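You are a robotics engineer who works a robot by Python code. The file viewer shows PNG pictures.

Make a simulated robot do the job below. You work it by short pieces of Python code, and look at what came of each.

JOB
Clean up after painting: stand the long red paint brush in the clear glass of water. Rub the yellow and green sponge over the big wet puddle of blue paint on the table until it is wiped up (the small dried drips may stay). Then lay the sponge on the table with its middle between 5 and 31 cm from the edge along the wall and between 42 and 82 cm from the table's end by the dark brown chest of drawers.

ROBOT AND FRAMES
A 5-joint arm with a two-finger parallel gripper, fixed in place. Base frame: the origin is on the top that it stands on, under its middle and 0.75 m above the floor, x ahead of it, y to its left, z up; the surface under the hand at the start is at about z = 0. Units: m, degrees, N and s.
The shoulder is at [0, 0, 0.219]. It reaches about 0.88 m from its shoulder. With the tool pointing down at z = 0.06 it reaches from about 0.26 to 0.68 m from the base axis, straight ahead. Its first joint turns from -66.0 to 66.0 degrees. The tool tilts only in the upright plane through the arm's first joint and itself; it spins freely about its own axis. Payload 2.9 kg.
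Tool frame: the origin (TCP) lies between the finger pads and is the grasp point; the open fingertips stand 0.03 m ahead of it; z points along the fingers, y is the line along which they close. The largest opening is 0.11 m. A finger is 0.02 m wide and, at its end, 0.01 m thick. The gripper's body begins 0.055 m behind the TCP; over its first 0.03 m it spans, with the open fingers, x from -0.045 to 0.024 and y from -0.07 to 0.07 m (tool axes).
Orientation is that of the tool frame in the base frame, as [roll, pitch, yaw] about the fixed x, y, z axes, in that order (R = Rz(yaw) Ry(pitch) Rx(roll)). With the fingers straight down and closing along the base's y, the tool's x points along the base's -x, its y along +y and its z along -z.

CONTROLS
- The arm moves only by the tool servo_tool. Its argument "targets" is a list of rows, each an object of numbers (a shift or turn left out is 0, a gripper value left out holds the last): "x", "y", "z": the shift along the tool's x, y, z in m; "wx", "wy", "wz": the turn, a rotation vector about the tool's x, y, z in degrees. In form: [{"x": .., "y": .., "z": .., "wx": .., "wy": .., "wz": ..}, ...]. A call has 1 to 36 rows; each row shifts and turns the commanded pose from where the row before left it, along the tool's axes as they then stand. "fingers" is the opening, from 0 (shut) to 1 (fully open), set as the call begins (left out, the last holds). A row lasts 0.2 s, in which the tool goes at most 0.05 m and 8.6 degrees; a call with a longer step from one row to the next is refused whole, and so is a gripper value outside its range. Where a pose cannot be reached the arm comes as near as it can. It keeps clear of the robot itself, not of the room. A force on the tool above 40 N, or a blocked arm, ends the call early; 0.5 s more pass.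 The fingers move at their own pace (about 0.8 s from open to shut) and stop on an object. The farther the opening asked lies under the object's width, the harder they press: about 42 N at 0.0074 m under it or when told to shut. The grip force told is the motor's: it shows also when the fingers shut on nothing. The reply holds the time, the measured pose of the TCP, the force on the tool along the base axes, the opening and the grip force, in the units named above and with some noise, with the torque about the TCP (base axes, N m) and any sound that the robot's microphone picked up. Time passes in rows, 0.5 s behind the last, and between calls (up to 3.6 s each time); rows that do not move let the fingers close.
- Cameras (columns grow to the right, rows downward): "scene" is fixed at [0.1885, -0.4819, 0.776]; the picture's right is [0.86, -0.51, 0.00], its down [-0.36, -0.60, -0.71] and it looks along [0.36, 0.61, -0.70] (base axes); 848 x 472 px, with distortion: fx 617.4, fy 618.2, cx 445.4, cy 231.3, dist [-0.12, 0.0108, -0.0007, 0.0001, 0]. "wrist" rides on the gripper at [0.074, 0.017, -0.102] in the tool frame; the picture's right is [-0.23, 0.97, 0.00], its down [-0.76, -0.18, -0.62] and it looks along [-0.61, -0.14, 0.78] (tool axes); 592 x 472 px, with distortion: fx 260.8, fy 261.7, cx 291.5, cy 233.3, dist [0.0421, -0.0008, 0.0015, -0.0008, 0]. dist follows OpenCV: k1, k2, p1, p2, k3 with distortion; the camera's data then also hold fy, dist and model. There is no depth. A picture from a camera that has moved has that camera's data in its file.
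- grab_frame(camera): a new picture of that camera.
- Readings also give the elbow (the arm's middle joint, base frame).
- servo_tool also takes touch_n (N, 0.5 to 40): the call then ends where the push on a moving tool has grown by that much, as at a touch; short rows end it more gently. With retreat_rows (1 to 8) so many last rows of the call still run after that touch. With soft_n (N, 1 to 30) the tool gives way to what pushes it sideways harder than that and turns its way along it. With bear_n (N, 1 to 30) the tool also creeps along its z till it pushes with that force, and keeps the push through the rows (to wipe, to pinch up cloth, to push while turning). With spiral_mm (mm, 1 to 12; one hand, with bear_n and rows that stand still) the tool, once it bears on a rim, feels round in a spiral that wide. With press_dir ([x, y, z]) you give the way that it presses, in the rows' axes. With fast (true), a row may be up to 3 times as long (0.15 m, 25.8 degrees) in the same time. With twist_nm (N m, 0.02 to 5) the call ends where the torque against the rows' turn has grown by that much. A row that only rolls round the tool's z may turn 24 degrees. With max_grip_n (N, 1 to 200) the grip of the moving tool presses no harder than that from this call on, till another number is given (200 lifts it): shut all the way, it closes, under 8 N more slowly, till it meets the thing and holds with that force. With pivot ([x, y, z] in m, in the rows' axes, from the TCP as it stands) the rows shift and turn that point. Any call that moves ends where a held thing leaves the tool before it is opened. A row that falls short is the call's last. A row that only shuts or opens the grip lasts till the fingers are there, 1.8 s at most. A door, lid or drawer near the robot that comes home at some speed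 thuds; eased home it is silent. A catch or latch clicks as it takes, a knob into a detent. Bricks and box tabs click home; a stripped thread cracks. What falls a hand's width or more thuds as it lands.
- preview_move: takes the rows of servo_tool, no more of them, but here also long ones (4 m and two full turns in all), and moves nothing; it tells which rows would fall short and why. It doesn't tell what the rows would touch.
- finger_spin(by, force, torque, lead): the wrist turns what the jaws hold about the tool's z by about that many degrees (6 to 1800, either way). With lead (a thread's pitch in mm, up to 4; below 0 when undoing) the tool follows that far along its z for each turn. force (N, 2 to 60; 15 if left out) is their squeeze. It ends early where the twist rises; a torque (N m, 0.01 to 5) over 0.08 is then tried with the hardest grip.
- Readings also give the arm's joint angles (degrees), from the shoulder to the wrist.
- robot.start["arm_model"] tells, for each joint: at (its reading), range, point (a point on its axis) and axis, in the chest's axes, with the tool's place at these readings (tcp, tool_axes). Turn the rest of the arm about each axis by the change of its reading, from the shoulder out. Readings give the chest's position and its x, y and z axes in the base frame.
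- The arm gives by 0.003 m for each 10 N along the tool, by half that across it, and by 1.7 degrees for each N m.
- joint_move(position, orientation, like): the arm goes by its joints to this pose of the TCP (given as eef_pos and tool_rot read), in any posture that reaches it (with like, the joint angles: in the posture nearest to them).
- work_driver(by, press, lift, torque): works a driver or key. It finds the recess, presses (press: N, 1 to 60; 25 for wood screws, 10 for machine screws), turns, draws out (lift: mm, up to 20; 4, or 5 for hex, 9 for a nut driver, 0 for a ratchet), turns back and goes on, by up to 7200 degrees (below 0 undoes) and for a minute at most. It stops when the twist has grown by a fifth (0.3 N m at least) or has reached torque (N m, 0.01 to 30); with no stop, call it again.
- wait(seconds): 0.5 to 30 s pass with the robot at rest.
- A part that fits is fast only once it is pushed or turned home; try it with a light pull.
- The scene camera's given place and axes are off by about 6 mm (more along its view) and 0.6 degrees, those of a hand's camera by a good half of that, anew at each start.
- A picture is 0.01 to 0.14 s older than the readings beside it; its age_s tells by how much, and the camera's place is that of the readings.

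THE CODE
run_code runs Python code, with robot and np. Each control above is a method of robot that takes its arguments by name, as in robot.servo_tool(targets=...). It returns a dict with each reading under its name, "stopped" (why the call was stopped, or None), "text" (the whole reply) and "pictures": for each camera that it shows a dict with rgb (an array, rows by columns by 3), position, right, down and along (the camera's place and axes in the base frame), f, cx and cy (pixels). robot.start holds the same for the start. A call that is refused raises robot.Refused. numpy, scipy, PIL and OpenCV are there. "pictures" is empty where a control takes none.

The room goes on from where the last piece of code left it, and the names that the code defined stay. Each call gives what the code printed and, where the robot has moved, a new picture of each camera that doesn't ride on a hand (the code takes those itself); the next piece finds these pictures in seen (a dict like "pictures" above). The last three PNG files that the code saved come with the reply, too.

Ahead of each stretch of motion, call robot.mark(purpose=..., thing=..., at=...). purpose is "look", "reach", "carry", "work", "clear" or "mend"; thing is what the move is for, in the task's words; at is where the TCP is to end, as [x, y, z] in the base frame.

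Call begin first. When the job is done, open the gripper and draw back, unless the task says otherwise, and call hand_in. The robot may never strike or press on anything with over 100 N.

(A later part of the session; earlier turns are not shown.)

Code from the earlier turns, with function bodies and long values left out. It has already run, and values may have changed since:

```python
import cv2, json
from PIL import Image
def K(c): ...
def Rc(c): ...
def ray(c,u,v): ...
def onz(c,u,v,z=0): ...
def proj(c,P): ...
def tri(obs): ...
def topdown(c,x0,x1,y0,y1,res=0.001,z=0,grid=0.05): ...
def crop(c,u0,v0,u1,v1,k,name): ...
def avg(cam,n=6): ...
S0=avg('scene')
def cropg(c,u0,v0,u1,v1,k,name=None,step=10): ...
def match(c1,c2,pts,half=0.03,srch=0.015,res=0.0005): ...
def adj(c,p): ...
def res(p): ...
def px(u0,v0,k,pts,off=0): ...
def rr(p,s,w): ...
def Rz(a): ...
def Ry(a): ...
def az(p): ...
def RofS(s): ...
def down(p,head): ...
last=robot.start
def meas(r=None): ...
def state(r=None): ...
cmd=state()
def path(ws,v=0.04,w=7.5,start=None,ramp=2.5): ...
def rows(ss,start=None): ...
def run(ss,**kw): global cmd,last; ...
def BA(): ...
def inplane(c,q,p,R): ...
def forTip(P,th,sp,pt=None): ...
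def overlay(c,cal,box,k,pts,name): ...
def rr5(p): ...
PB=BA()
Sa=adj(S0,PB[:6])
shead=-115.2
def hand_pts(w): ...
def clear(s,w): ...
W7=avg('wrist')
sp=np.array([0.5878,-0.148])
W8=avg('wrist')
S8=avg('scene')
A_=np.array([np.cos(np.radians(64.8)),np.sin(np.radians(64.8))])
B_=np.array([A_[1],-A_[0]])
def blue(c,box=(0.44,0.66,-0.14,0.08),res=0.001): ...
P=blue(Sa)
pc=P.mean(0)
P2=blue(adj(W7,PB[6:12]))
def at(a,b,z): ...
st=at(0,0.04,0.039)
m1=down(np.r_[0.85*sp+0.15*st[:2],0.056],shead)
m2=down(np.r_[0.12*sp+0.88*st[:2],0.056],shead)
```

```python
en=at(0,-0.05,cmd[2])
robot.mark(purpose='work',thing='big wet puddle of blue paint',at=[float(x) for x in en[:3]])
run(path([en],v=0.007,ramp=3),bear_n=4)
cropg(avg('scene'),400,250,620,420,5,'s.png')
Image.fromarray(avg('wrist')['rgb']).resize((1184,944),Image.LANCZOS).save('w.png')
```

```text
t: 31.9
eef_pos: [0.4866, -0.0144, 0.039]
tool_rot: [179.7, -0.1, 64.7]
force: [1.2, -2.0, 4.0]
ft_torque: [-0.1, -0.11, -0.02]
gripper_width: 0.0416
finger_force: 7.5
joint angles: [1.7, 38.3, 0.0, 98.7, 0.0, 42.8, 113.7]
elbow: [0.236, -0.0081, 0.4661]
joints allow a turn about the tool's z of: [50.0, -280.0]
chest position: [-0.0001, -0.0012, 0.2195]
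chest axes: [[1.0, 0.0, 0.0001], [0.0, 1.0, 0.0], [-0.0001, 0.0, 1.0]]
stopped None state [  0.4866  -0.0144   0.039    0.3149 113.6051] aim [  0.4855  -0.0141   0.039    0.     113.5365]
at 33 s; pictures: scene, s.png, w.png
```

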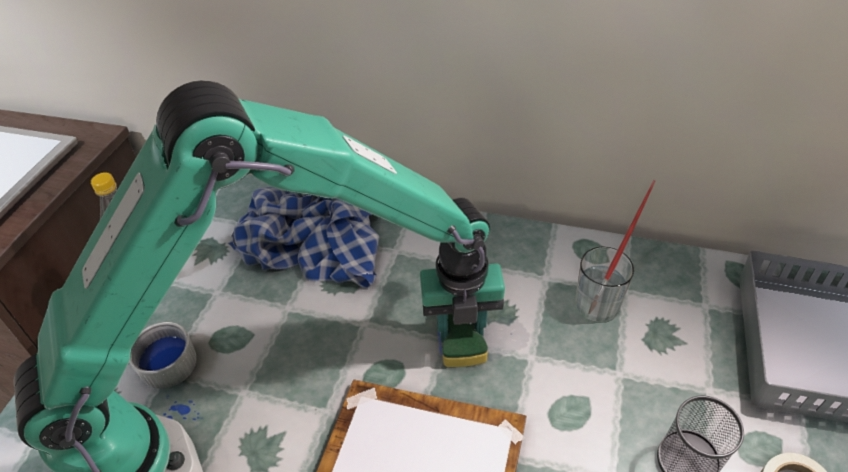

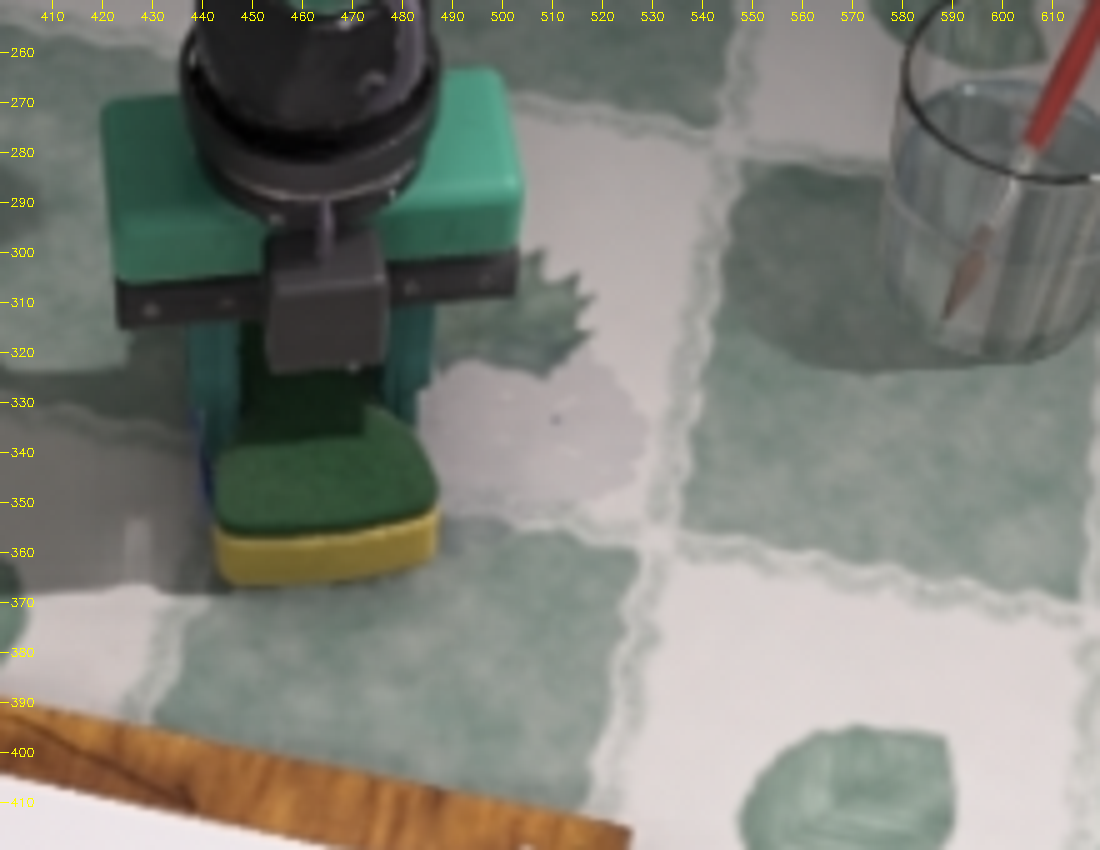

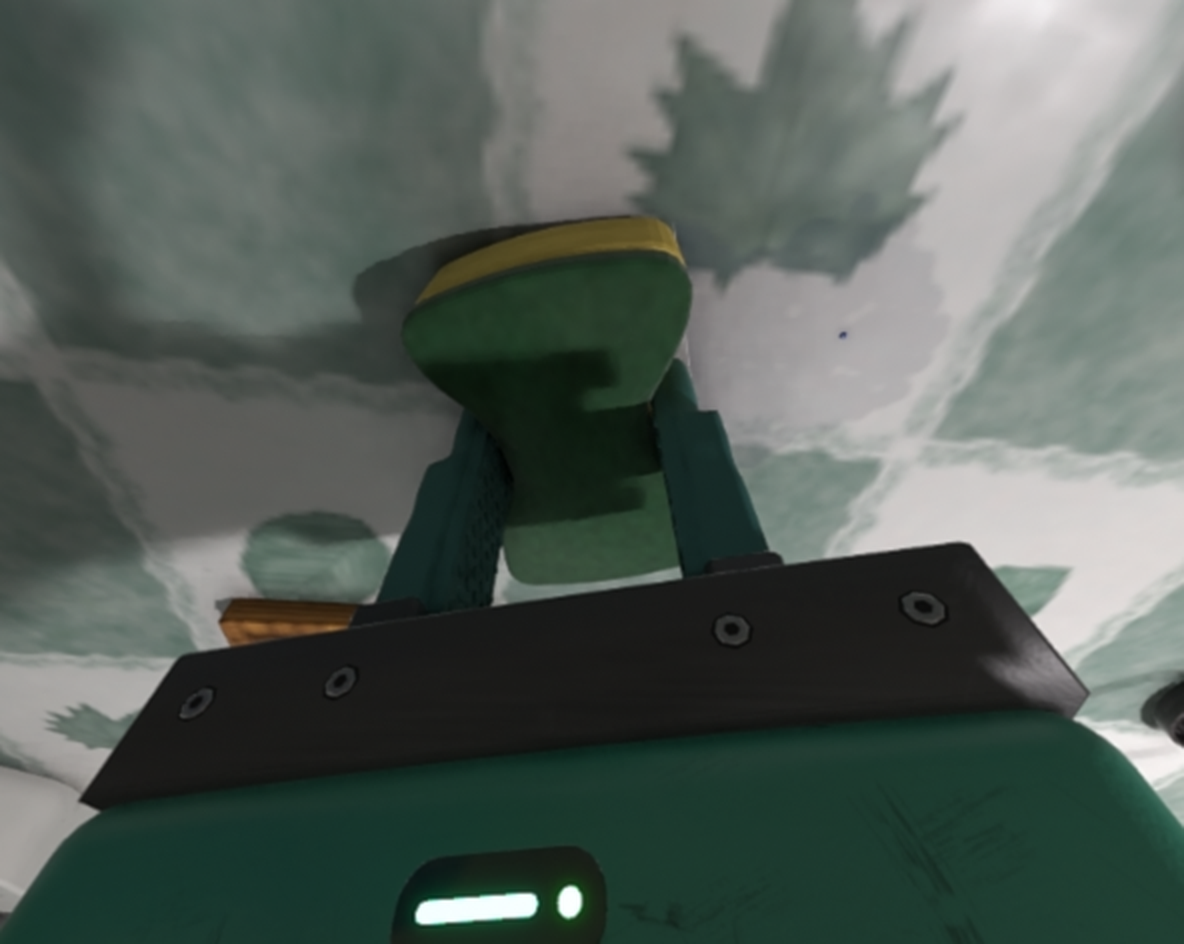

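```python
S9=avg('scene',10);c=dict(S9);c['rgb']=np.clip(S9['rgb']*1.7,0,255).astype('u1')
cropg(c,415,305,505,380,11,'s.png')
P=blue(adj(S9,PB[:6]),(0.40,0.66,-0.14,0.08));print(len(P))
if len(P): print(((P-pc)@A_).min(),((P-pc)@A_).max(),((P-pc)@B_).min(),((P-pc)@B_).max())
```

```text
28
-0.01641516732978482 0.015359947982075699 -0.08196420689976404 -0.07994184738061043
at 38 s; pictures: s.png
```

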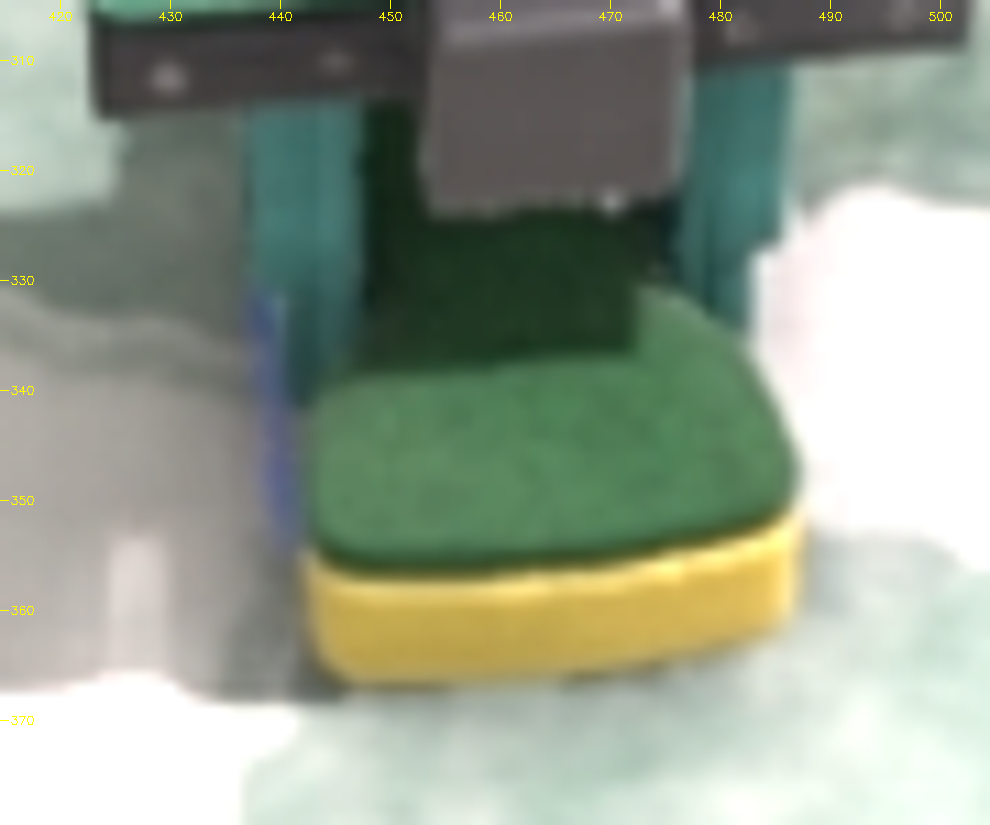

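```python
z=cmd[2];cmd[3]=0
e1=at(0,-0.085,z);e2=at(0,0.04,z)
robot.mark(purpose='work',thing='big wet puddle of blue paint',at=[float(x) for x in e2[:3]])
ss=list(path([e1],v=0.006,ramp=2))+list(path([e2],v=0.008,ramp=2,start=e1));print(len(ss))
run(ss,bear_n=4)
S9=avg('scene',4)
cropg(S9,400,280,580,400,6,'s.png')
Image.fromarray(avg('wrist',3)['rgb']).resize((1184,944),Image.LANCZOS).save('w.png')
```

```text
26
t: 43.3
eef_pos: [0.5644, -0.0518, 0.0379]
tool_rot: [-179.7, 0.1, 64.6]
force: [-1.9, 1.4, 3.2]
ft_torque: [0.07, 0.05, 0.02]
gripper_width: 0.0416
finger_force: 7.6
joint angles: [5.2, 49.7, 0.0, 76.7, 0.0, 54.1, 110.1]
elbow: [0.2779, -0.0252, 0.4183]
joints allow a turn about the tool's z of: [60.0, -280.0]
chest position: [-0.0001, -0.0012, 0.2195]
chest axes: [[1.0, 0.0, 0.0], [0.0, 1.0, 0.0], [0.0, 0.0, 1.0]]
stopped None state [  0.5644  -0.0518   0.0379  -0.3161 110.1564] aim [  0.5669  -0.0524   0.039    0.     109.9175]
at 43 s; pictures: scene, s.png, w.png
```

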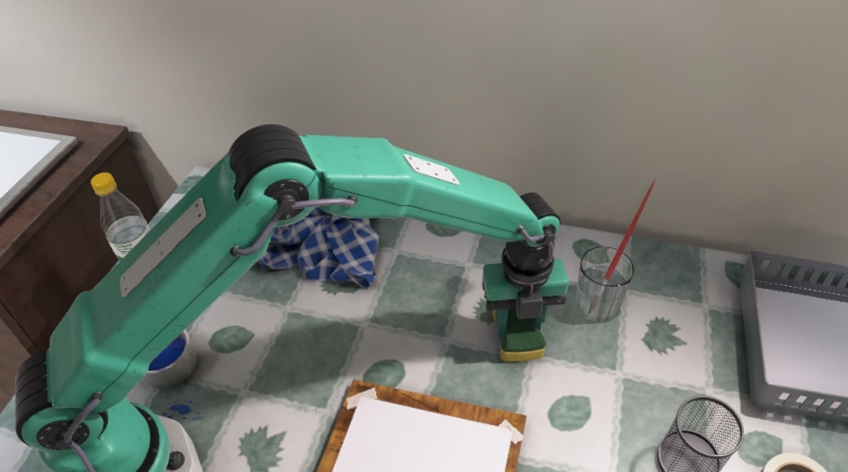

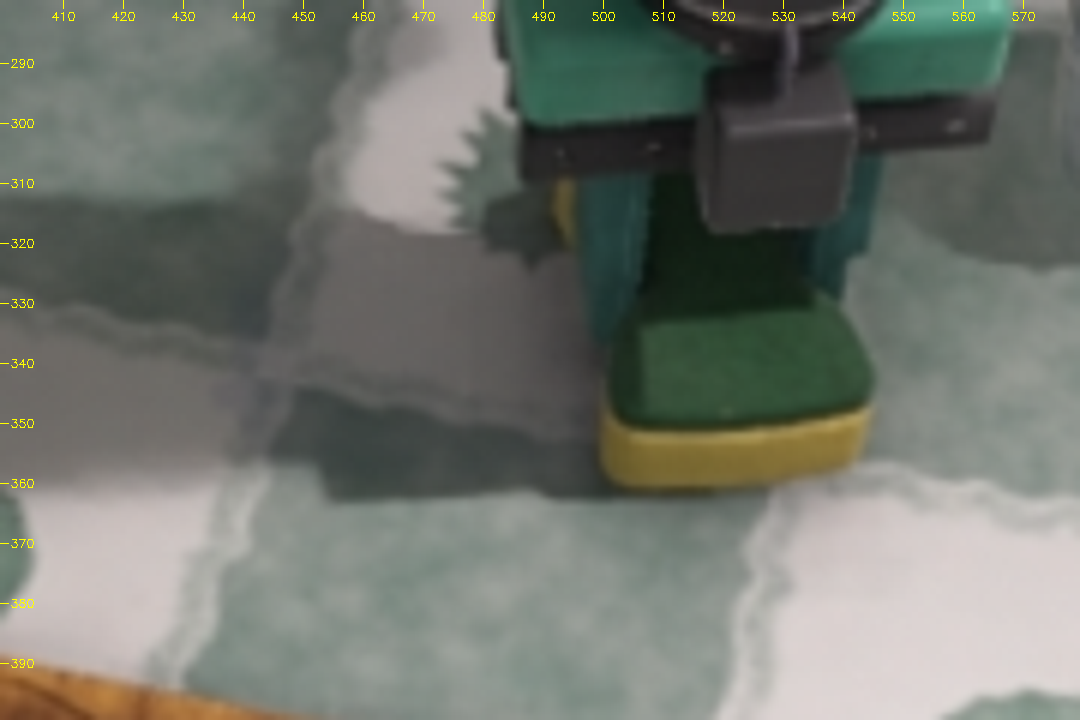

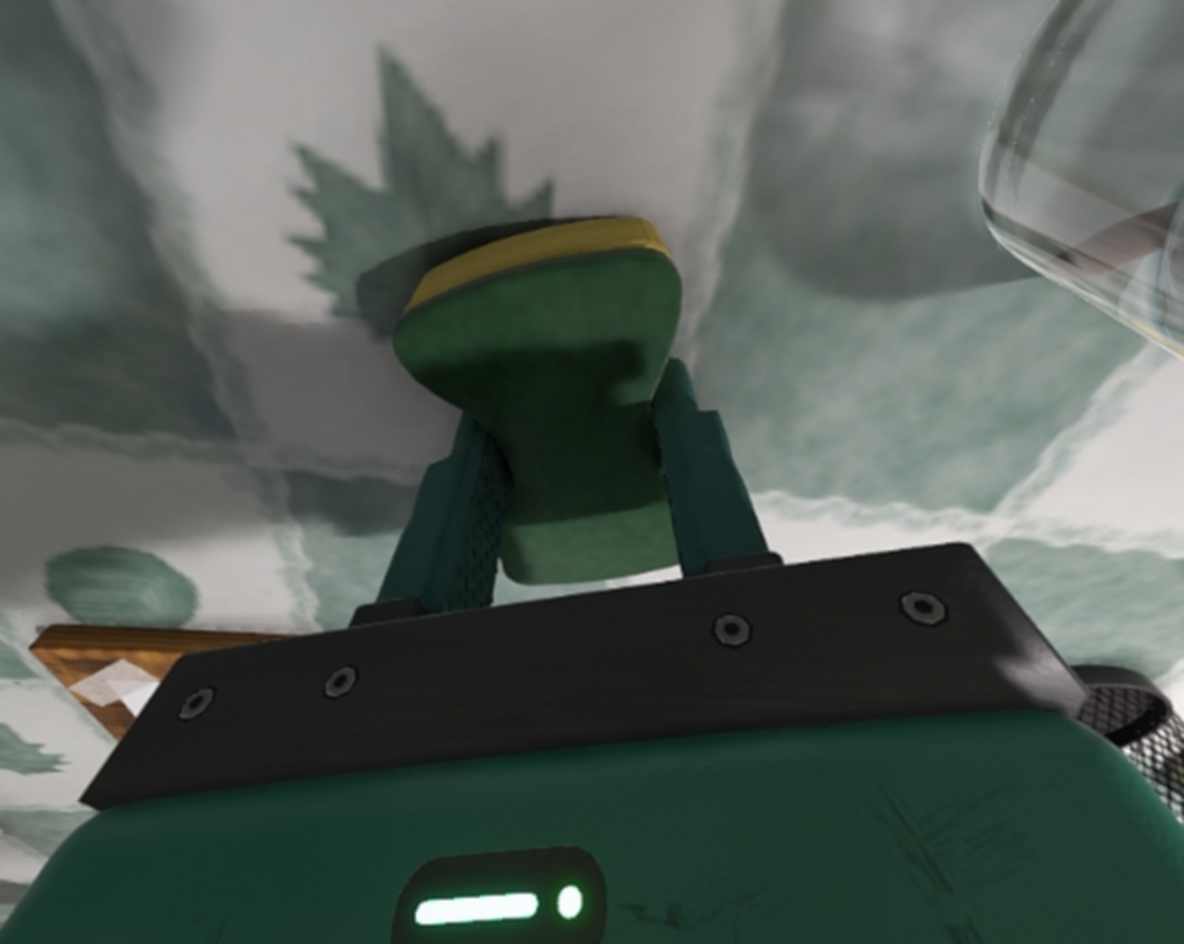

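```python
z=cmd[2];cmd[3]=0
e1=at(0,-0.1,z)
robot.mark(purpose='work',thing='big wet puddle of blue paint',at=[float(x) for x in e1[:3]])
run(path([e1],v=0.009,ramp=3),bear_n=4.5)
S10=avg('scene',4);W10=avg('wrist',3)
cropg(S10,400,280,580,400,6,'s.png')
Image.fromarray(W10['rgb']).resize((1184,944),Image.LANCZOS).save('w.png')
def chroma(c,cal):
    t=topdown(adj(c,cal),0.38,0.66,-0.14,0.1,0.0004,grid=0).astype('f4');t=cv2.GaussianBlur(t,(0,0),2)
    r=(t[...,2]+1)/(t[...,1]+1);return np.clip((r-0.95)/0.2*255,0,255).astype('u1')
Image.fromarray(np.hstack([chroma(S9,PB[:6]),chroma(S10,PB[:6])])).save('t.png')
```

```text
t: 47.4
eef_pos: [0.442, 0.0055, 0.0365]
tool_rot: [179.8, -0.2, 65.0]
force: [2.5, -0.9, 5.0]
ft_torque: [-0.02, -0.1, 0.01]
gripper_width: 0.0416
finger_force: 8.1
joint angles: [-0.8, 33.1, 0.0, 108.9, 0.0, 37.9, 115.7]
elbow: [0.2088, 0.003, 0.4878]
joints allow a turn about the tool's z of: [50.0, -280.0]
chest position: [-0.0001, -0.0012, 0.2195]
chest axes: [[1.0, 0.0, 0.0001], [0.0, 1.0, 0.0], [-0.0001, 0.0, 1.0]]
stopped None state [  0.442    0.0055   0.0365   0.267  115.7135] aim [  0.4403   0.0072   0.0379   0.     116.1355]
at 48 s; pictures: scene, s.png, w.png, t.png
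```

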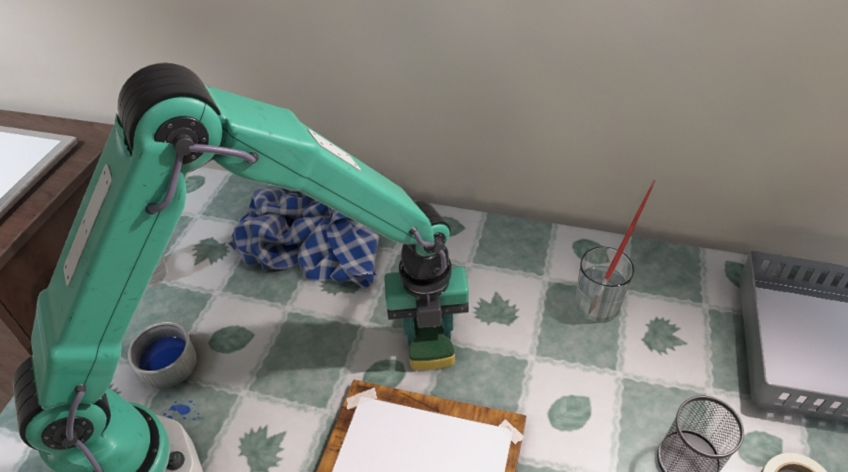

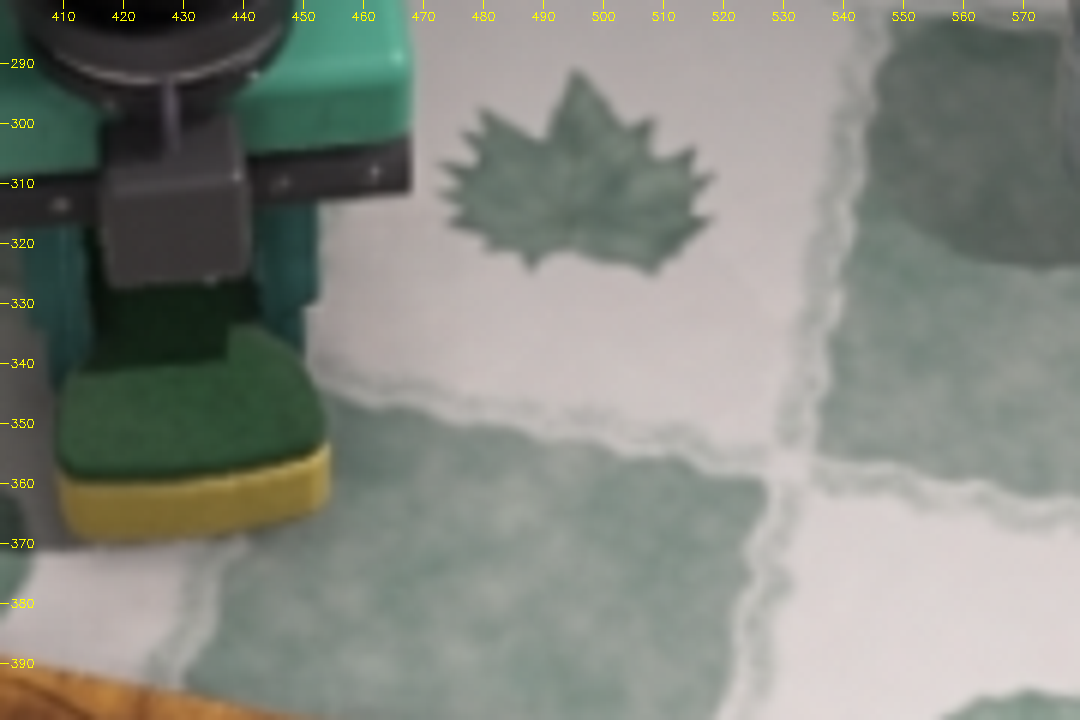

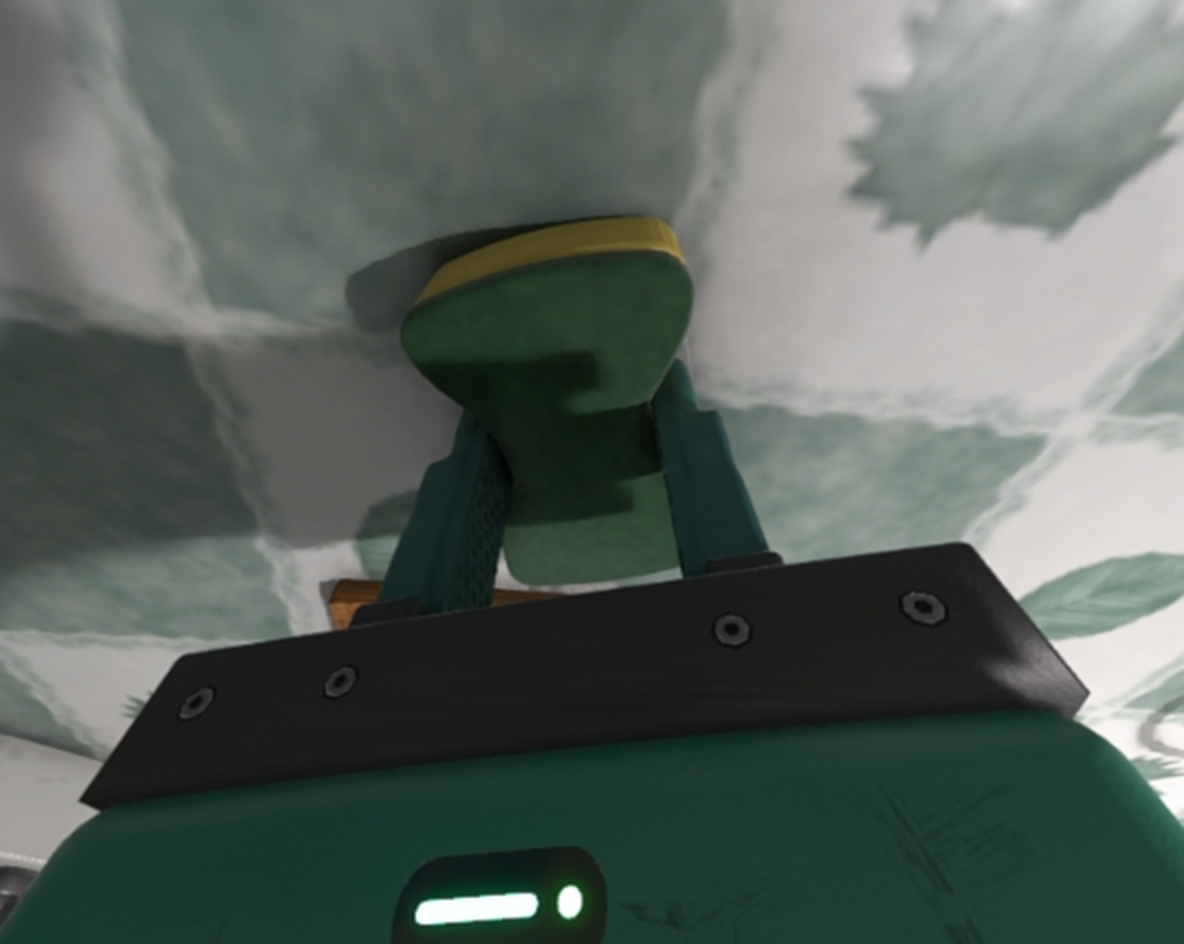

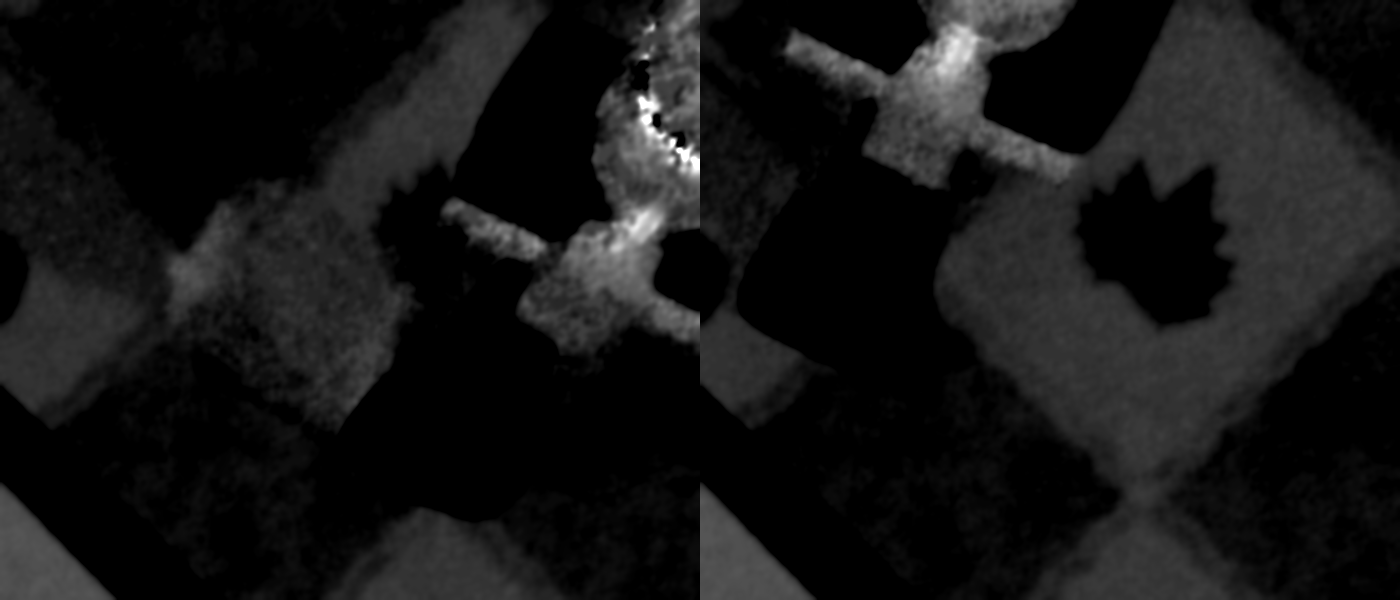

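```python
z=cmd[2];cmd[3]=0
e1=at(0,-0.035,z)
robot.mark(purpose='work',thing='big wet puddle of blue paint',at=[float(x) for x in e1[:3]])
run(path([e1],v=0.009,ramp=2),bear_n=4)
S11=avg('scene',4);W11=avg('wrist',3)
Image.fromarray(W11['rgb']).resize((1184,944),Image.LANCZOS).save('w.png')
Image.fromarray(np.hstack([chroma(S11,PB[:6]),chroma(W11,PB[6:12])])).save('t.png')
E=np.array([onz(Sa,*q)[:2] for q in [(196,166.5),(486,211.5),(630,234),(745,254)]]);E2=np.array([onz(Sa,*q)[:2] for q in [(150,220),(68,322)]])
C=E[0];u1=(E[-1]-C)/np.linalg.norm(E[-1]-C);u2=np.array([u1[1],-u1[0]])
print(C,u1,u2,(E-C)@u2,(E2-C)@u1)
tg=C+0.61*u1+0.18*u2;print(tg,clear(down(np.r_[tg,0.038],shead),0.09))
im=S11['rgb'].copy();im=cv2.resize(im,None,fx=2,fy=2)
q=proj(Sa,[np.r_[C+a*u1+b*u2,0] for a,b in[(.42,.05),(.82,.05),(.82,.31),(.42,.31)]]);cv2.polylines(im,[(q*2).astype('i4')],True,(255,0,255),1)
q=proj(Sa,[np.r_[C+a*u1+b*u2,0] for a,b in[(1,0),(.6,0),(.3,0),(0,0),(0,.2),(0,.4)]]);cv2.polylines(im,[(q*2).astype('i4')],False,(255,255,0),1)
Image.fromarray(im).save('s.png')
```

```text
t: 50.4
eef_pos: [0.4985, -0.018, 0.0376]
tool_rot: [-179.6, 0.1, 65.3]
force: [-1.8, 0.7, 3.9]
ft_torque: [0.0, 0.11, 0.01]
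gripper_width: 0.0416
finger_force: 8.2
joint angles: [2.2, 40.1, 0.0, 95.5, 0.0, 44.8, 112.6]
elbow: [0.2423, -0.0078, 0.4585]
joints allow a turn about the tool's z of: [60.0, -280.0]
chest position: [-0.0001, -0.0012, 0.2195]
chest axes: [[1.0, 0.0, 0.0], [0.0, 1.0, 0.0], [0.0, 0.0, 1.0]]
stopped None state [  0.4985  -0.018    0.0376  -0.4077 112.6322] aim [  0.4991  -0.0205   0.0365   0.     112.8494]
[0.2475 0.6261] [ 0.7082 -0.706 ] [-0.706  -0.7082] [ 0.     -0.0018 -0.0033 -0.    ] [-0.004  -0.0052]
[0.5525 0.068 ] 0.09125647229970225
at 50 s; pictures: scene, w.png, t.png, s.png
```

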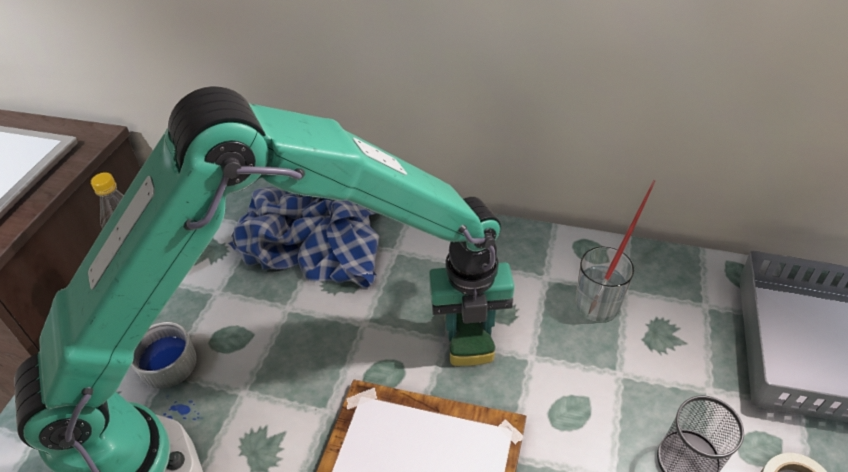

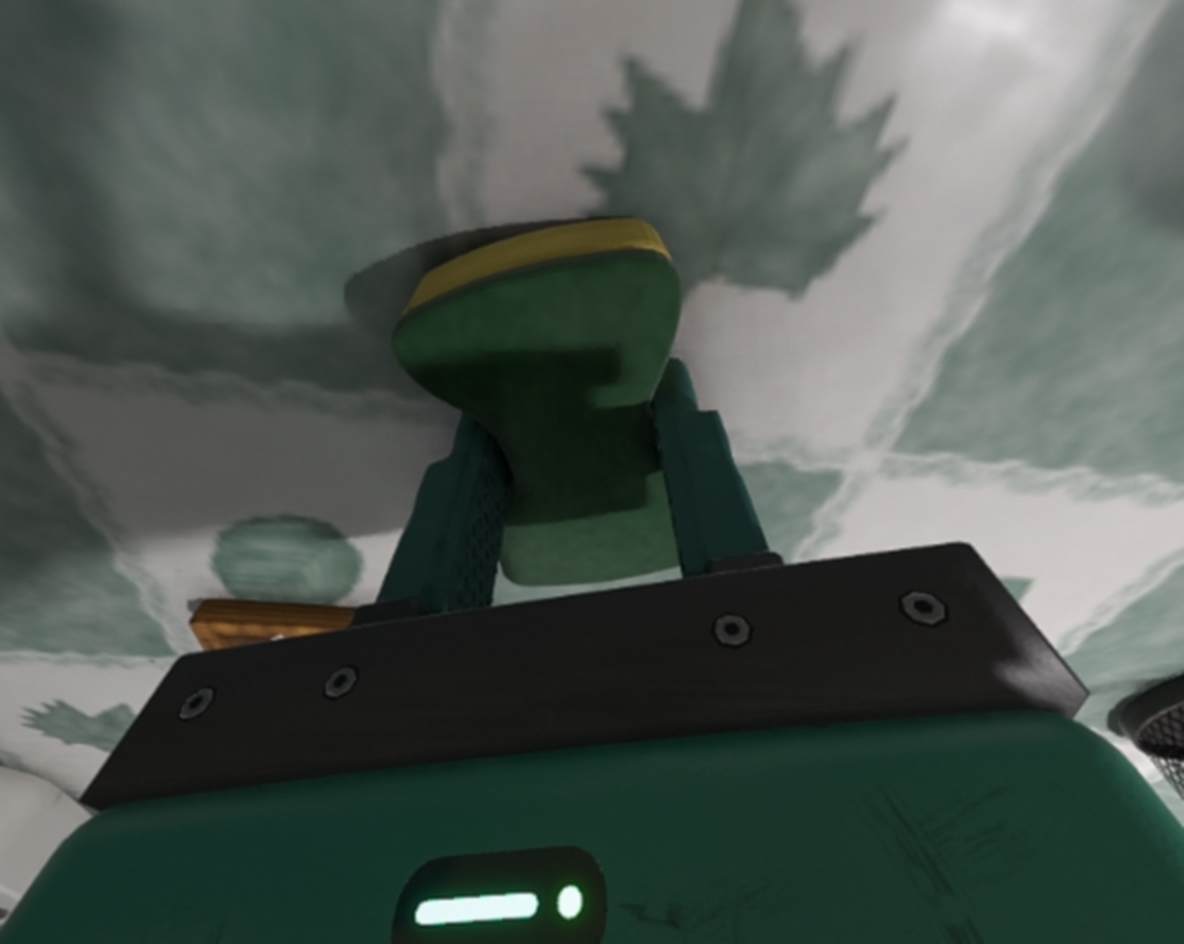

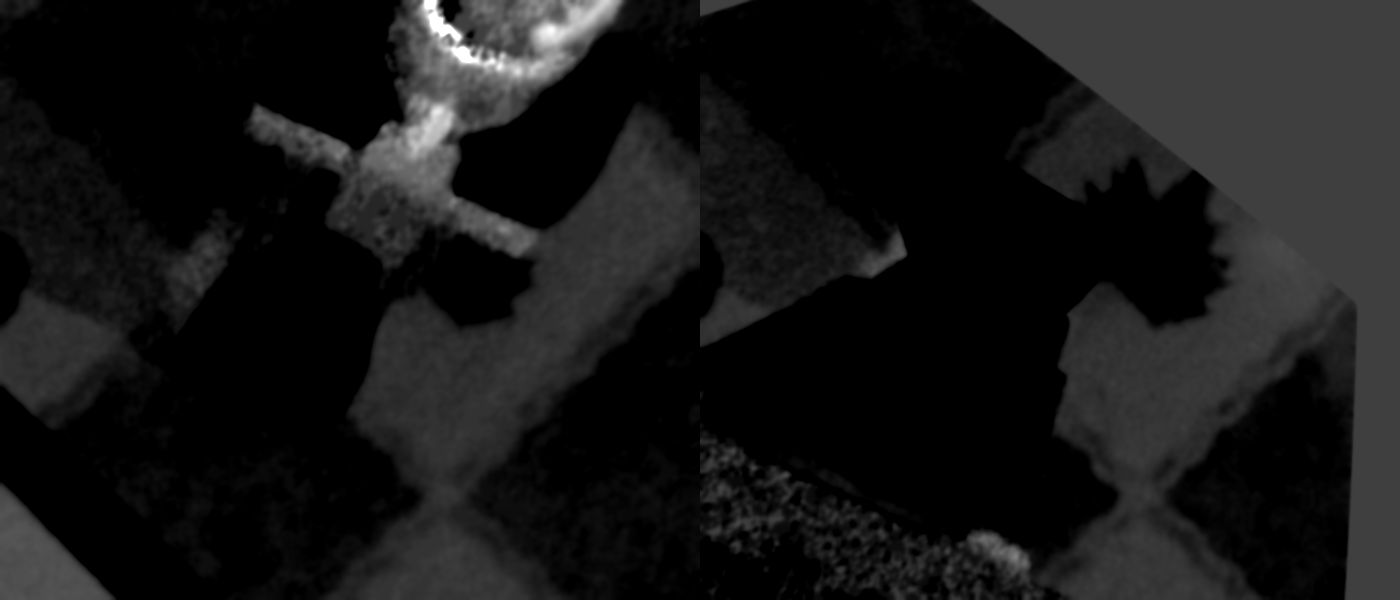

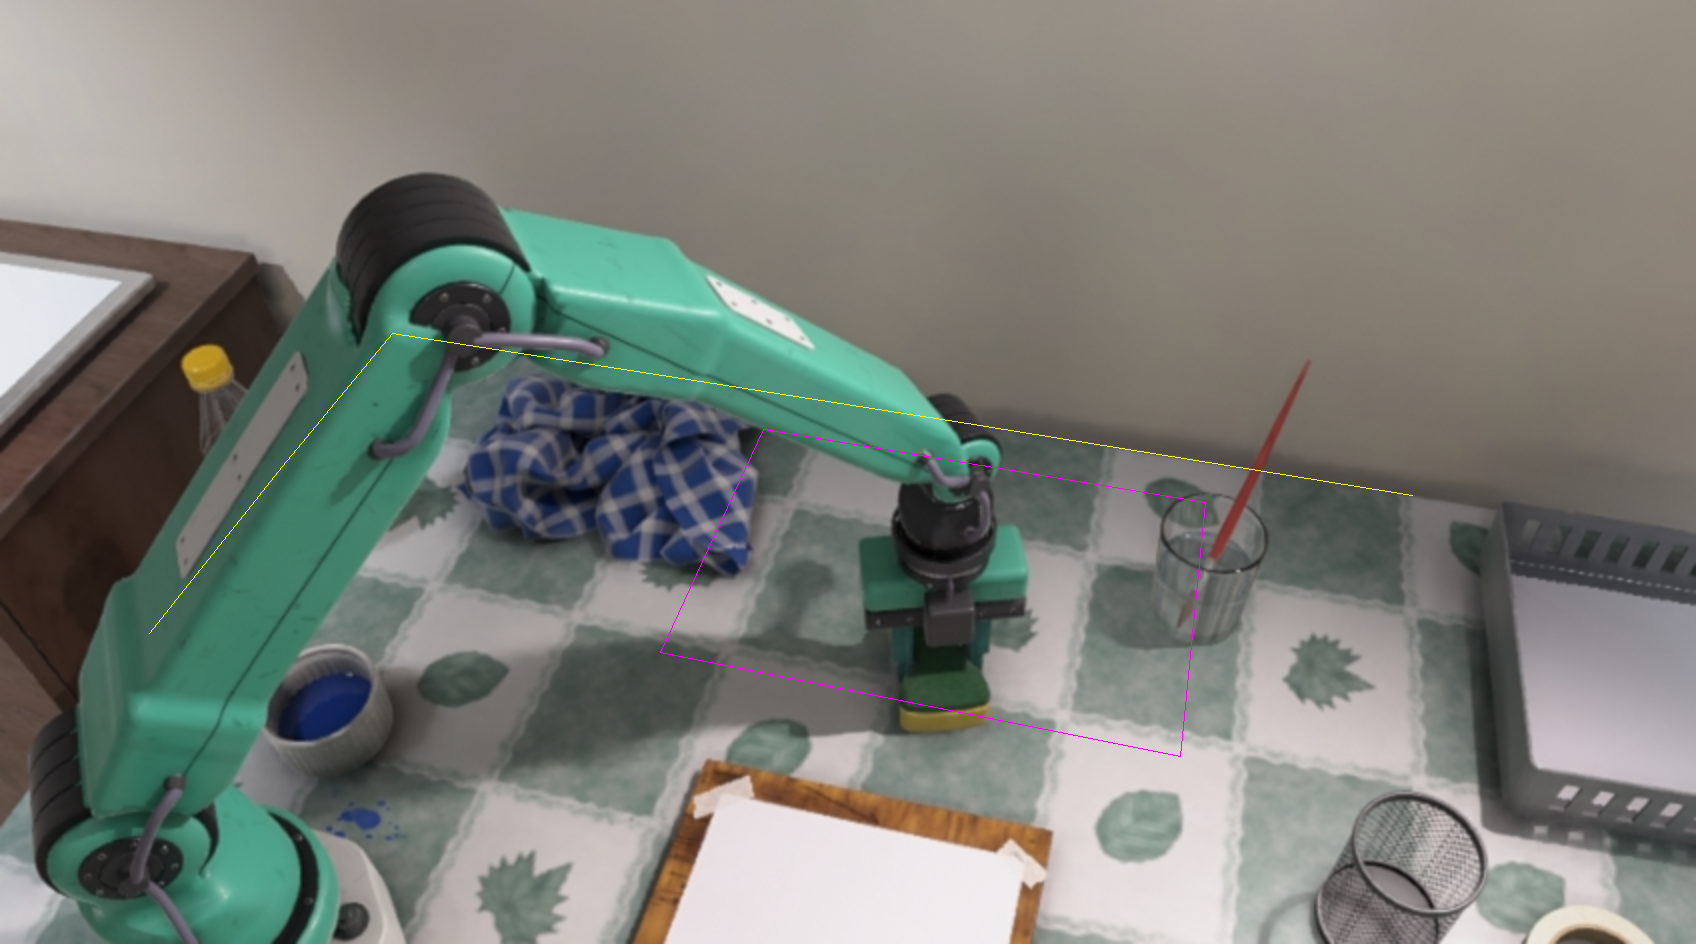

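```python
S12=avg('scene',10);out=[]
for s_ in (S9,S11,S12):
    c=dict(s_);c['rgb']=np.clip(s_['rgb']*1.8,0,255).astype('u1');out.append(cropg(c,420,310,470,370,10))
Image.fromarray(np.hstack(out)).save('s.png')
Image.fromarray(np.hstack([chroma(S11,PB[:6]),chroma(S12,PB[:6])])).save('t.png')
```

```text
at 50 s; pictures: s.png, t.png
```

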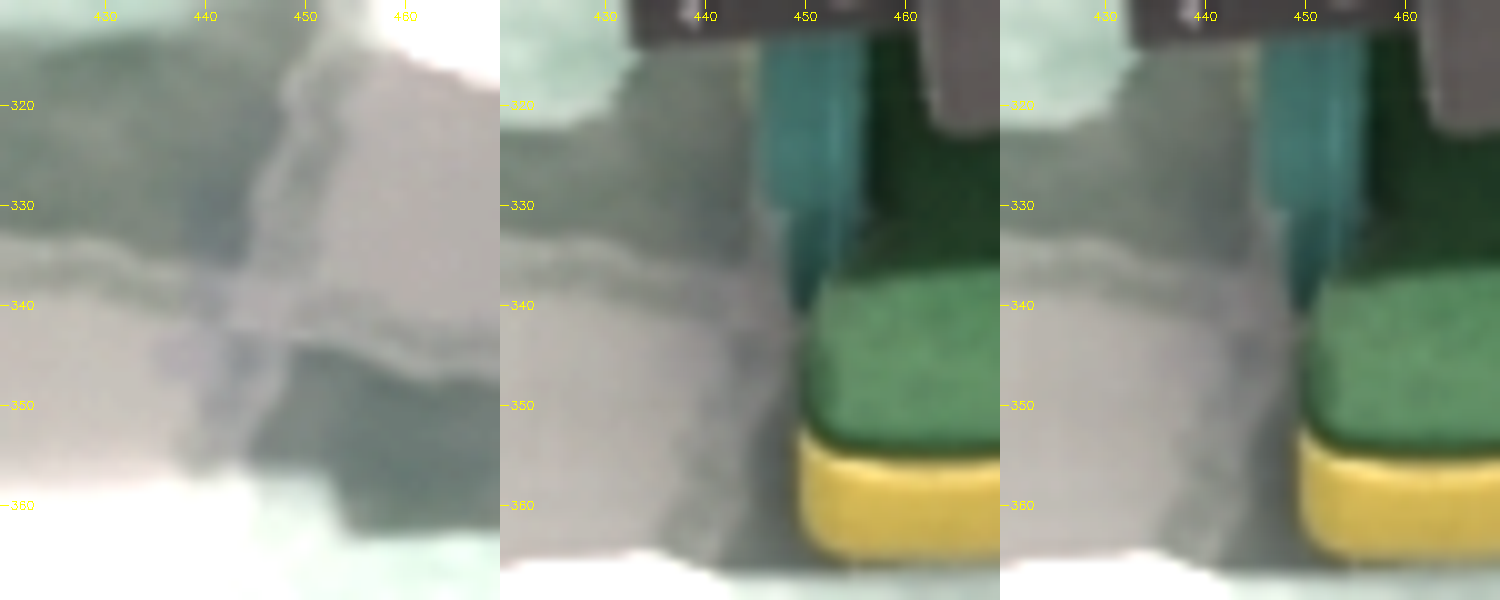

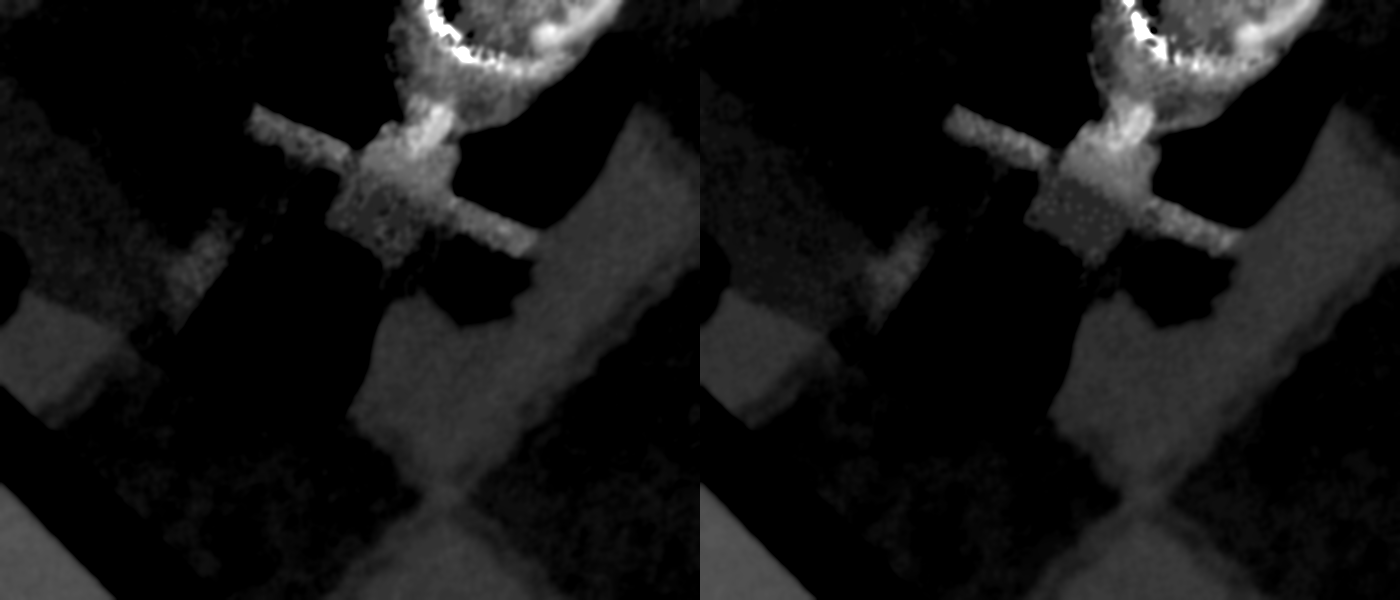

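```python
z=cmd[2];cmd[3]=0
e1=at(0.07,-0.075,z)
robot.mark(purpose='work',thing='big wet puddle of blue paint',at=[float(x) for x in e1[:3]])
ss=path([at(-0.012,-0.07,z),at(0.0,-0.085,z),at(0.03,-0.081,z),e1],v=0.006,ramp=2);print(len(ss))
run(ss,bear_n=4.5)
S13=avg('scene',6);W13=avg('wrist',3)
cropg(S13,400,270,580,400,6,'s.png')
Image.fromarray(np.hstack([chroma(S13,PB[:6]),chroma(S0,PB[:6])])).save('t.png')
```

```text
23
t: 55.4
eef_pos: [0.4927, 0.0571, 0.0366]
tool_rot: [-179.8, 0.0, 64.7]
force: [-2.1, -1.7, 4.6]
ft_torque: [-0.07, 0.06, -0.02]
gripper_width: 0.0416
finger_force: 8.3
joint angles: [-6.6, 39.7, 0.0, 96.3, 0.0, 44.2, 121.9]
elbow: [0.2402, 0.0291, 0.4621]
joints allow a turn about the tool's z of: [50.0, -290.0]
chest position: [-0.0001, -0.0012, 0.2195]
chest axes: [[1.0, 0.0, 0.0001], [0.0, 1.0, 0.0], [-0.0001, 0.0, 1.0]]
stopped None state [  0.4927   0.0571   0.0366  -0.1698 121.9105] aim [  0.4927   0.0599   0.0376   0.     122.1297]
at 55 s; pictures: scene, s.png, t.png
```

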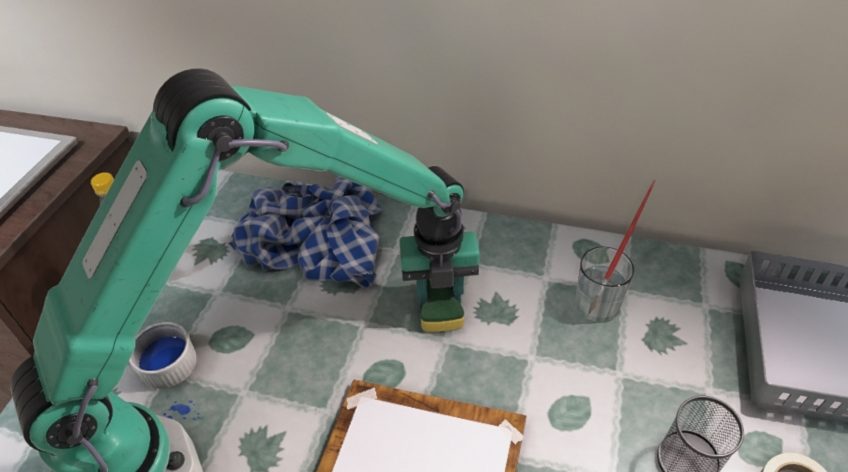

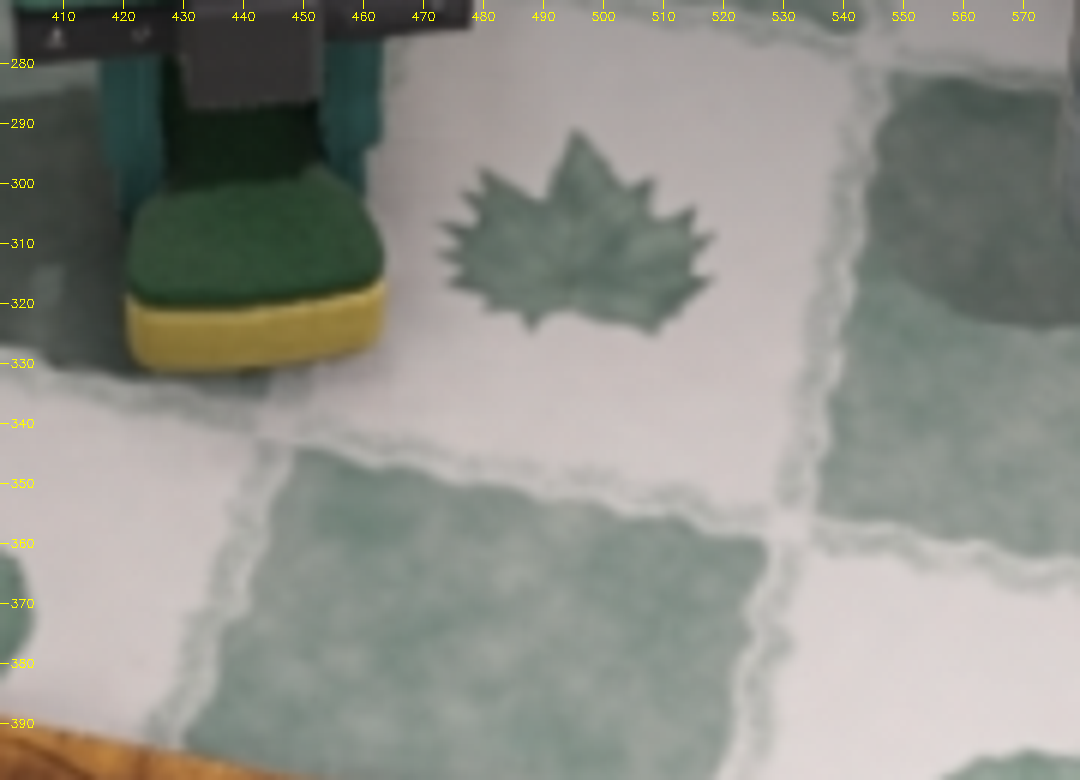

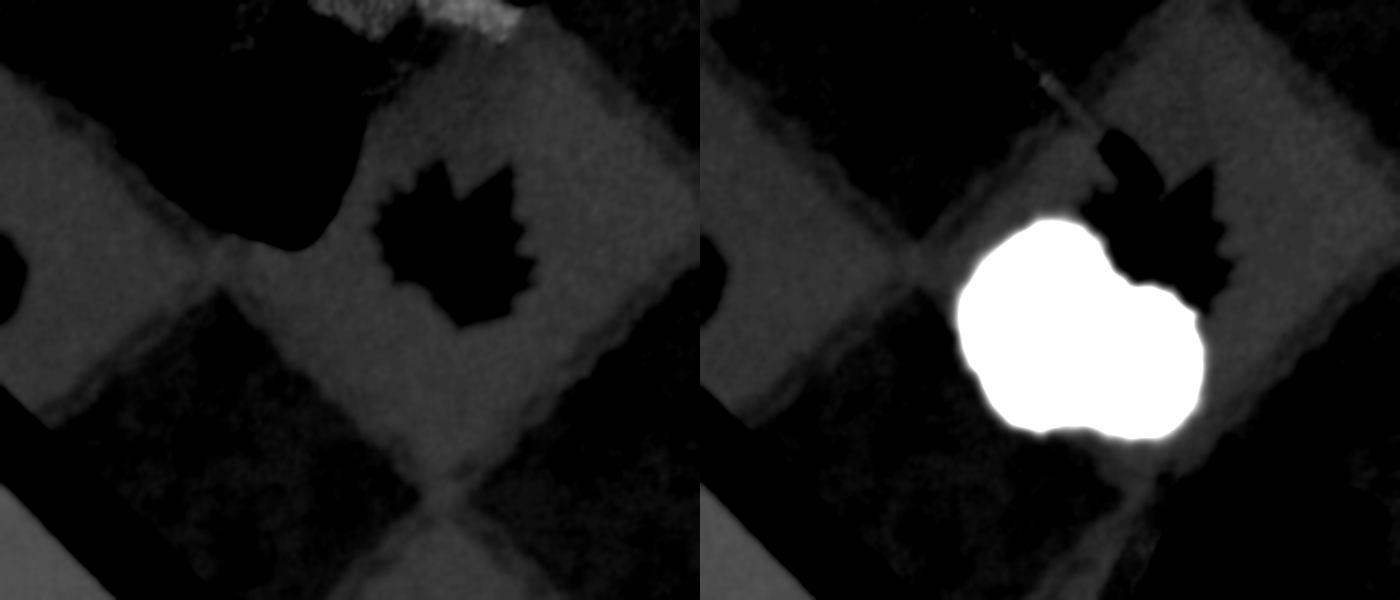

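```python
tg=C+0.62*u1+0.18*u2;cmd[3]=0;c0=cmd[:2].copy()
fin=down(np.r_[tg,0.0395],shead)
robot.mark(purpose='carry',thing='yellow and green sponge',at=[float(x) for x in fin[:3]])
run(path([down(np.r_[0.88*c0+0.12*tg,0.056],shead),down(np.r_[0.12*c0+0.88*tg,0.056],shead),fin],v=0.016,ramp=2))
S14=avg('scene',6);W14=avg('wrist',3)
cropg(S14,380,250,580,400,6,'s.png')
Image.fromarray(W14['rgb']).resize((1184,944),Image.LANCZOS).save('w.png')
Image.fromarray(np.hstack([chroma(S14,PB[:6]),chroma(S0,PB[:6])])).save('t.png')
```

```text
t: 57.4
eef_pos: [0.5618, 0.061, 0.0393]
tool_rot: [-179.9, -0.1, 64.7]
force: [-0.9, -0.7, 1.9]
ft_torque: [0.03, 0.06, 0.03]
gripper_width: 0.0416
finger_force: 7.1
joint angles: [-6.2, 49.0, 0.0, 77.6, 0.0, 53.4, 121.5]
elbow: [0.2744, 0.0263, 0.4201]
joints allow a turn about the tool's z of: [50.0, -290.0]
chest position: [-0.0001, -0.0012, 0.2195]
chest axes: [[1.0, 0.0, 0.0], [0.0, 1.0, 0.0], [0.0, 0.0, 1.0]]
stopped None state [  0.5618   0.061    0.0393  -0.033  121.4968] aim [  0.5595   0.0609   0.0395   0.     121.4131]
at 57 s; pictures: scene, s.png, w.png, t.png
```

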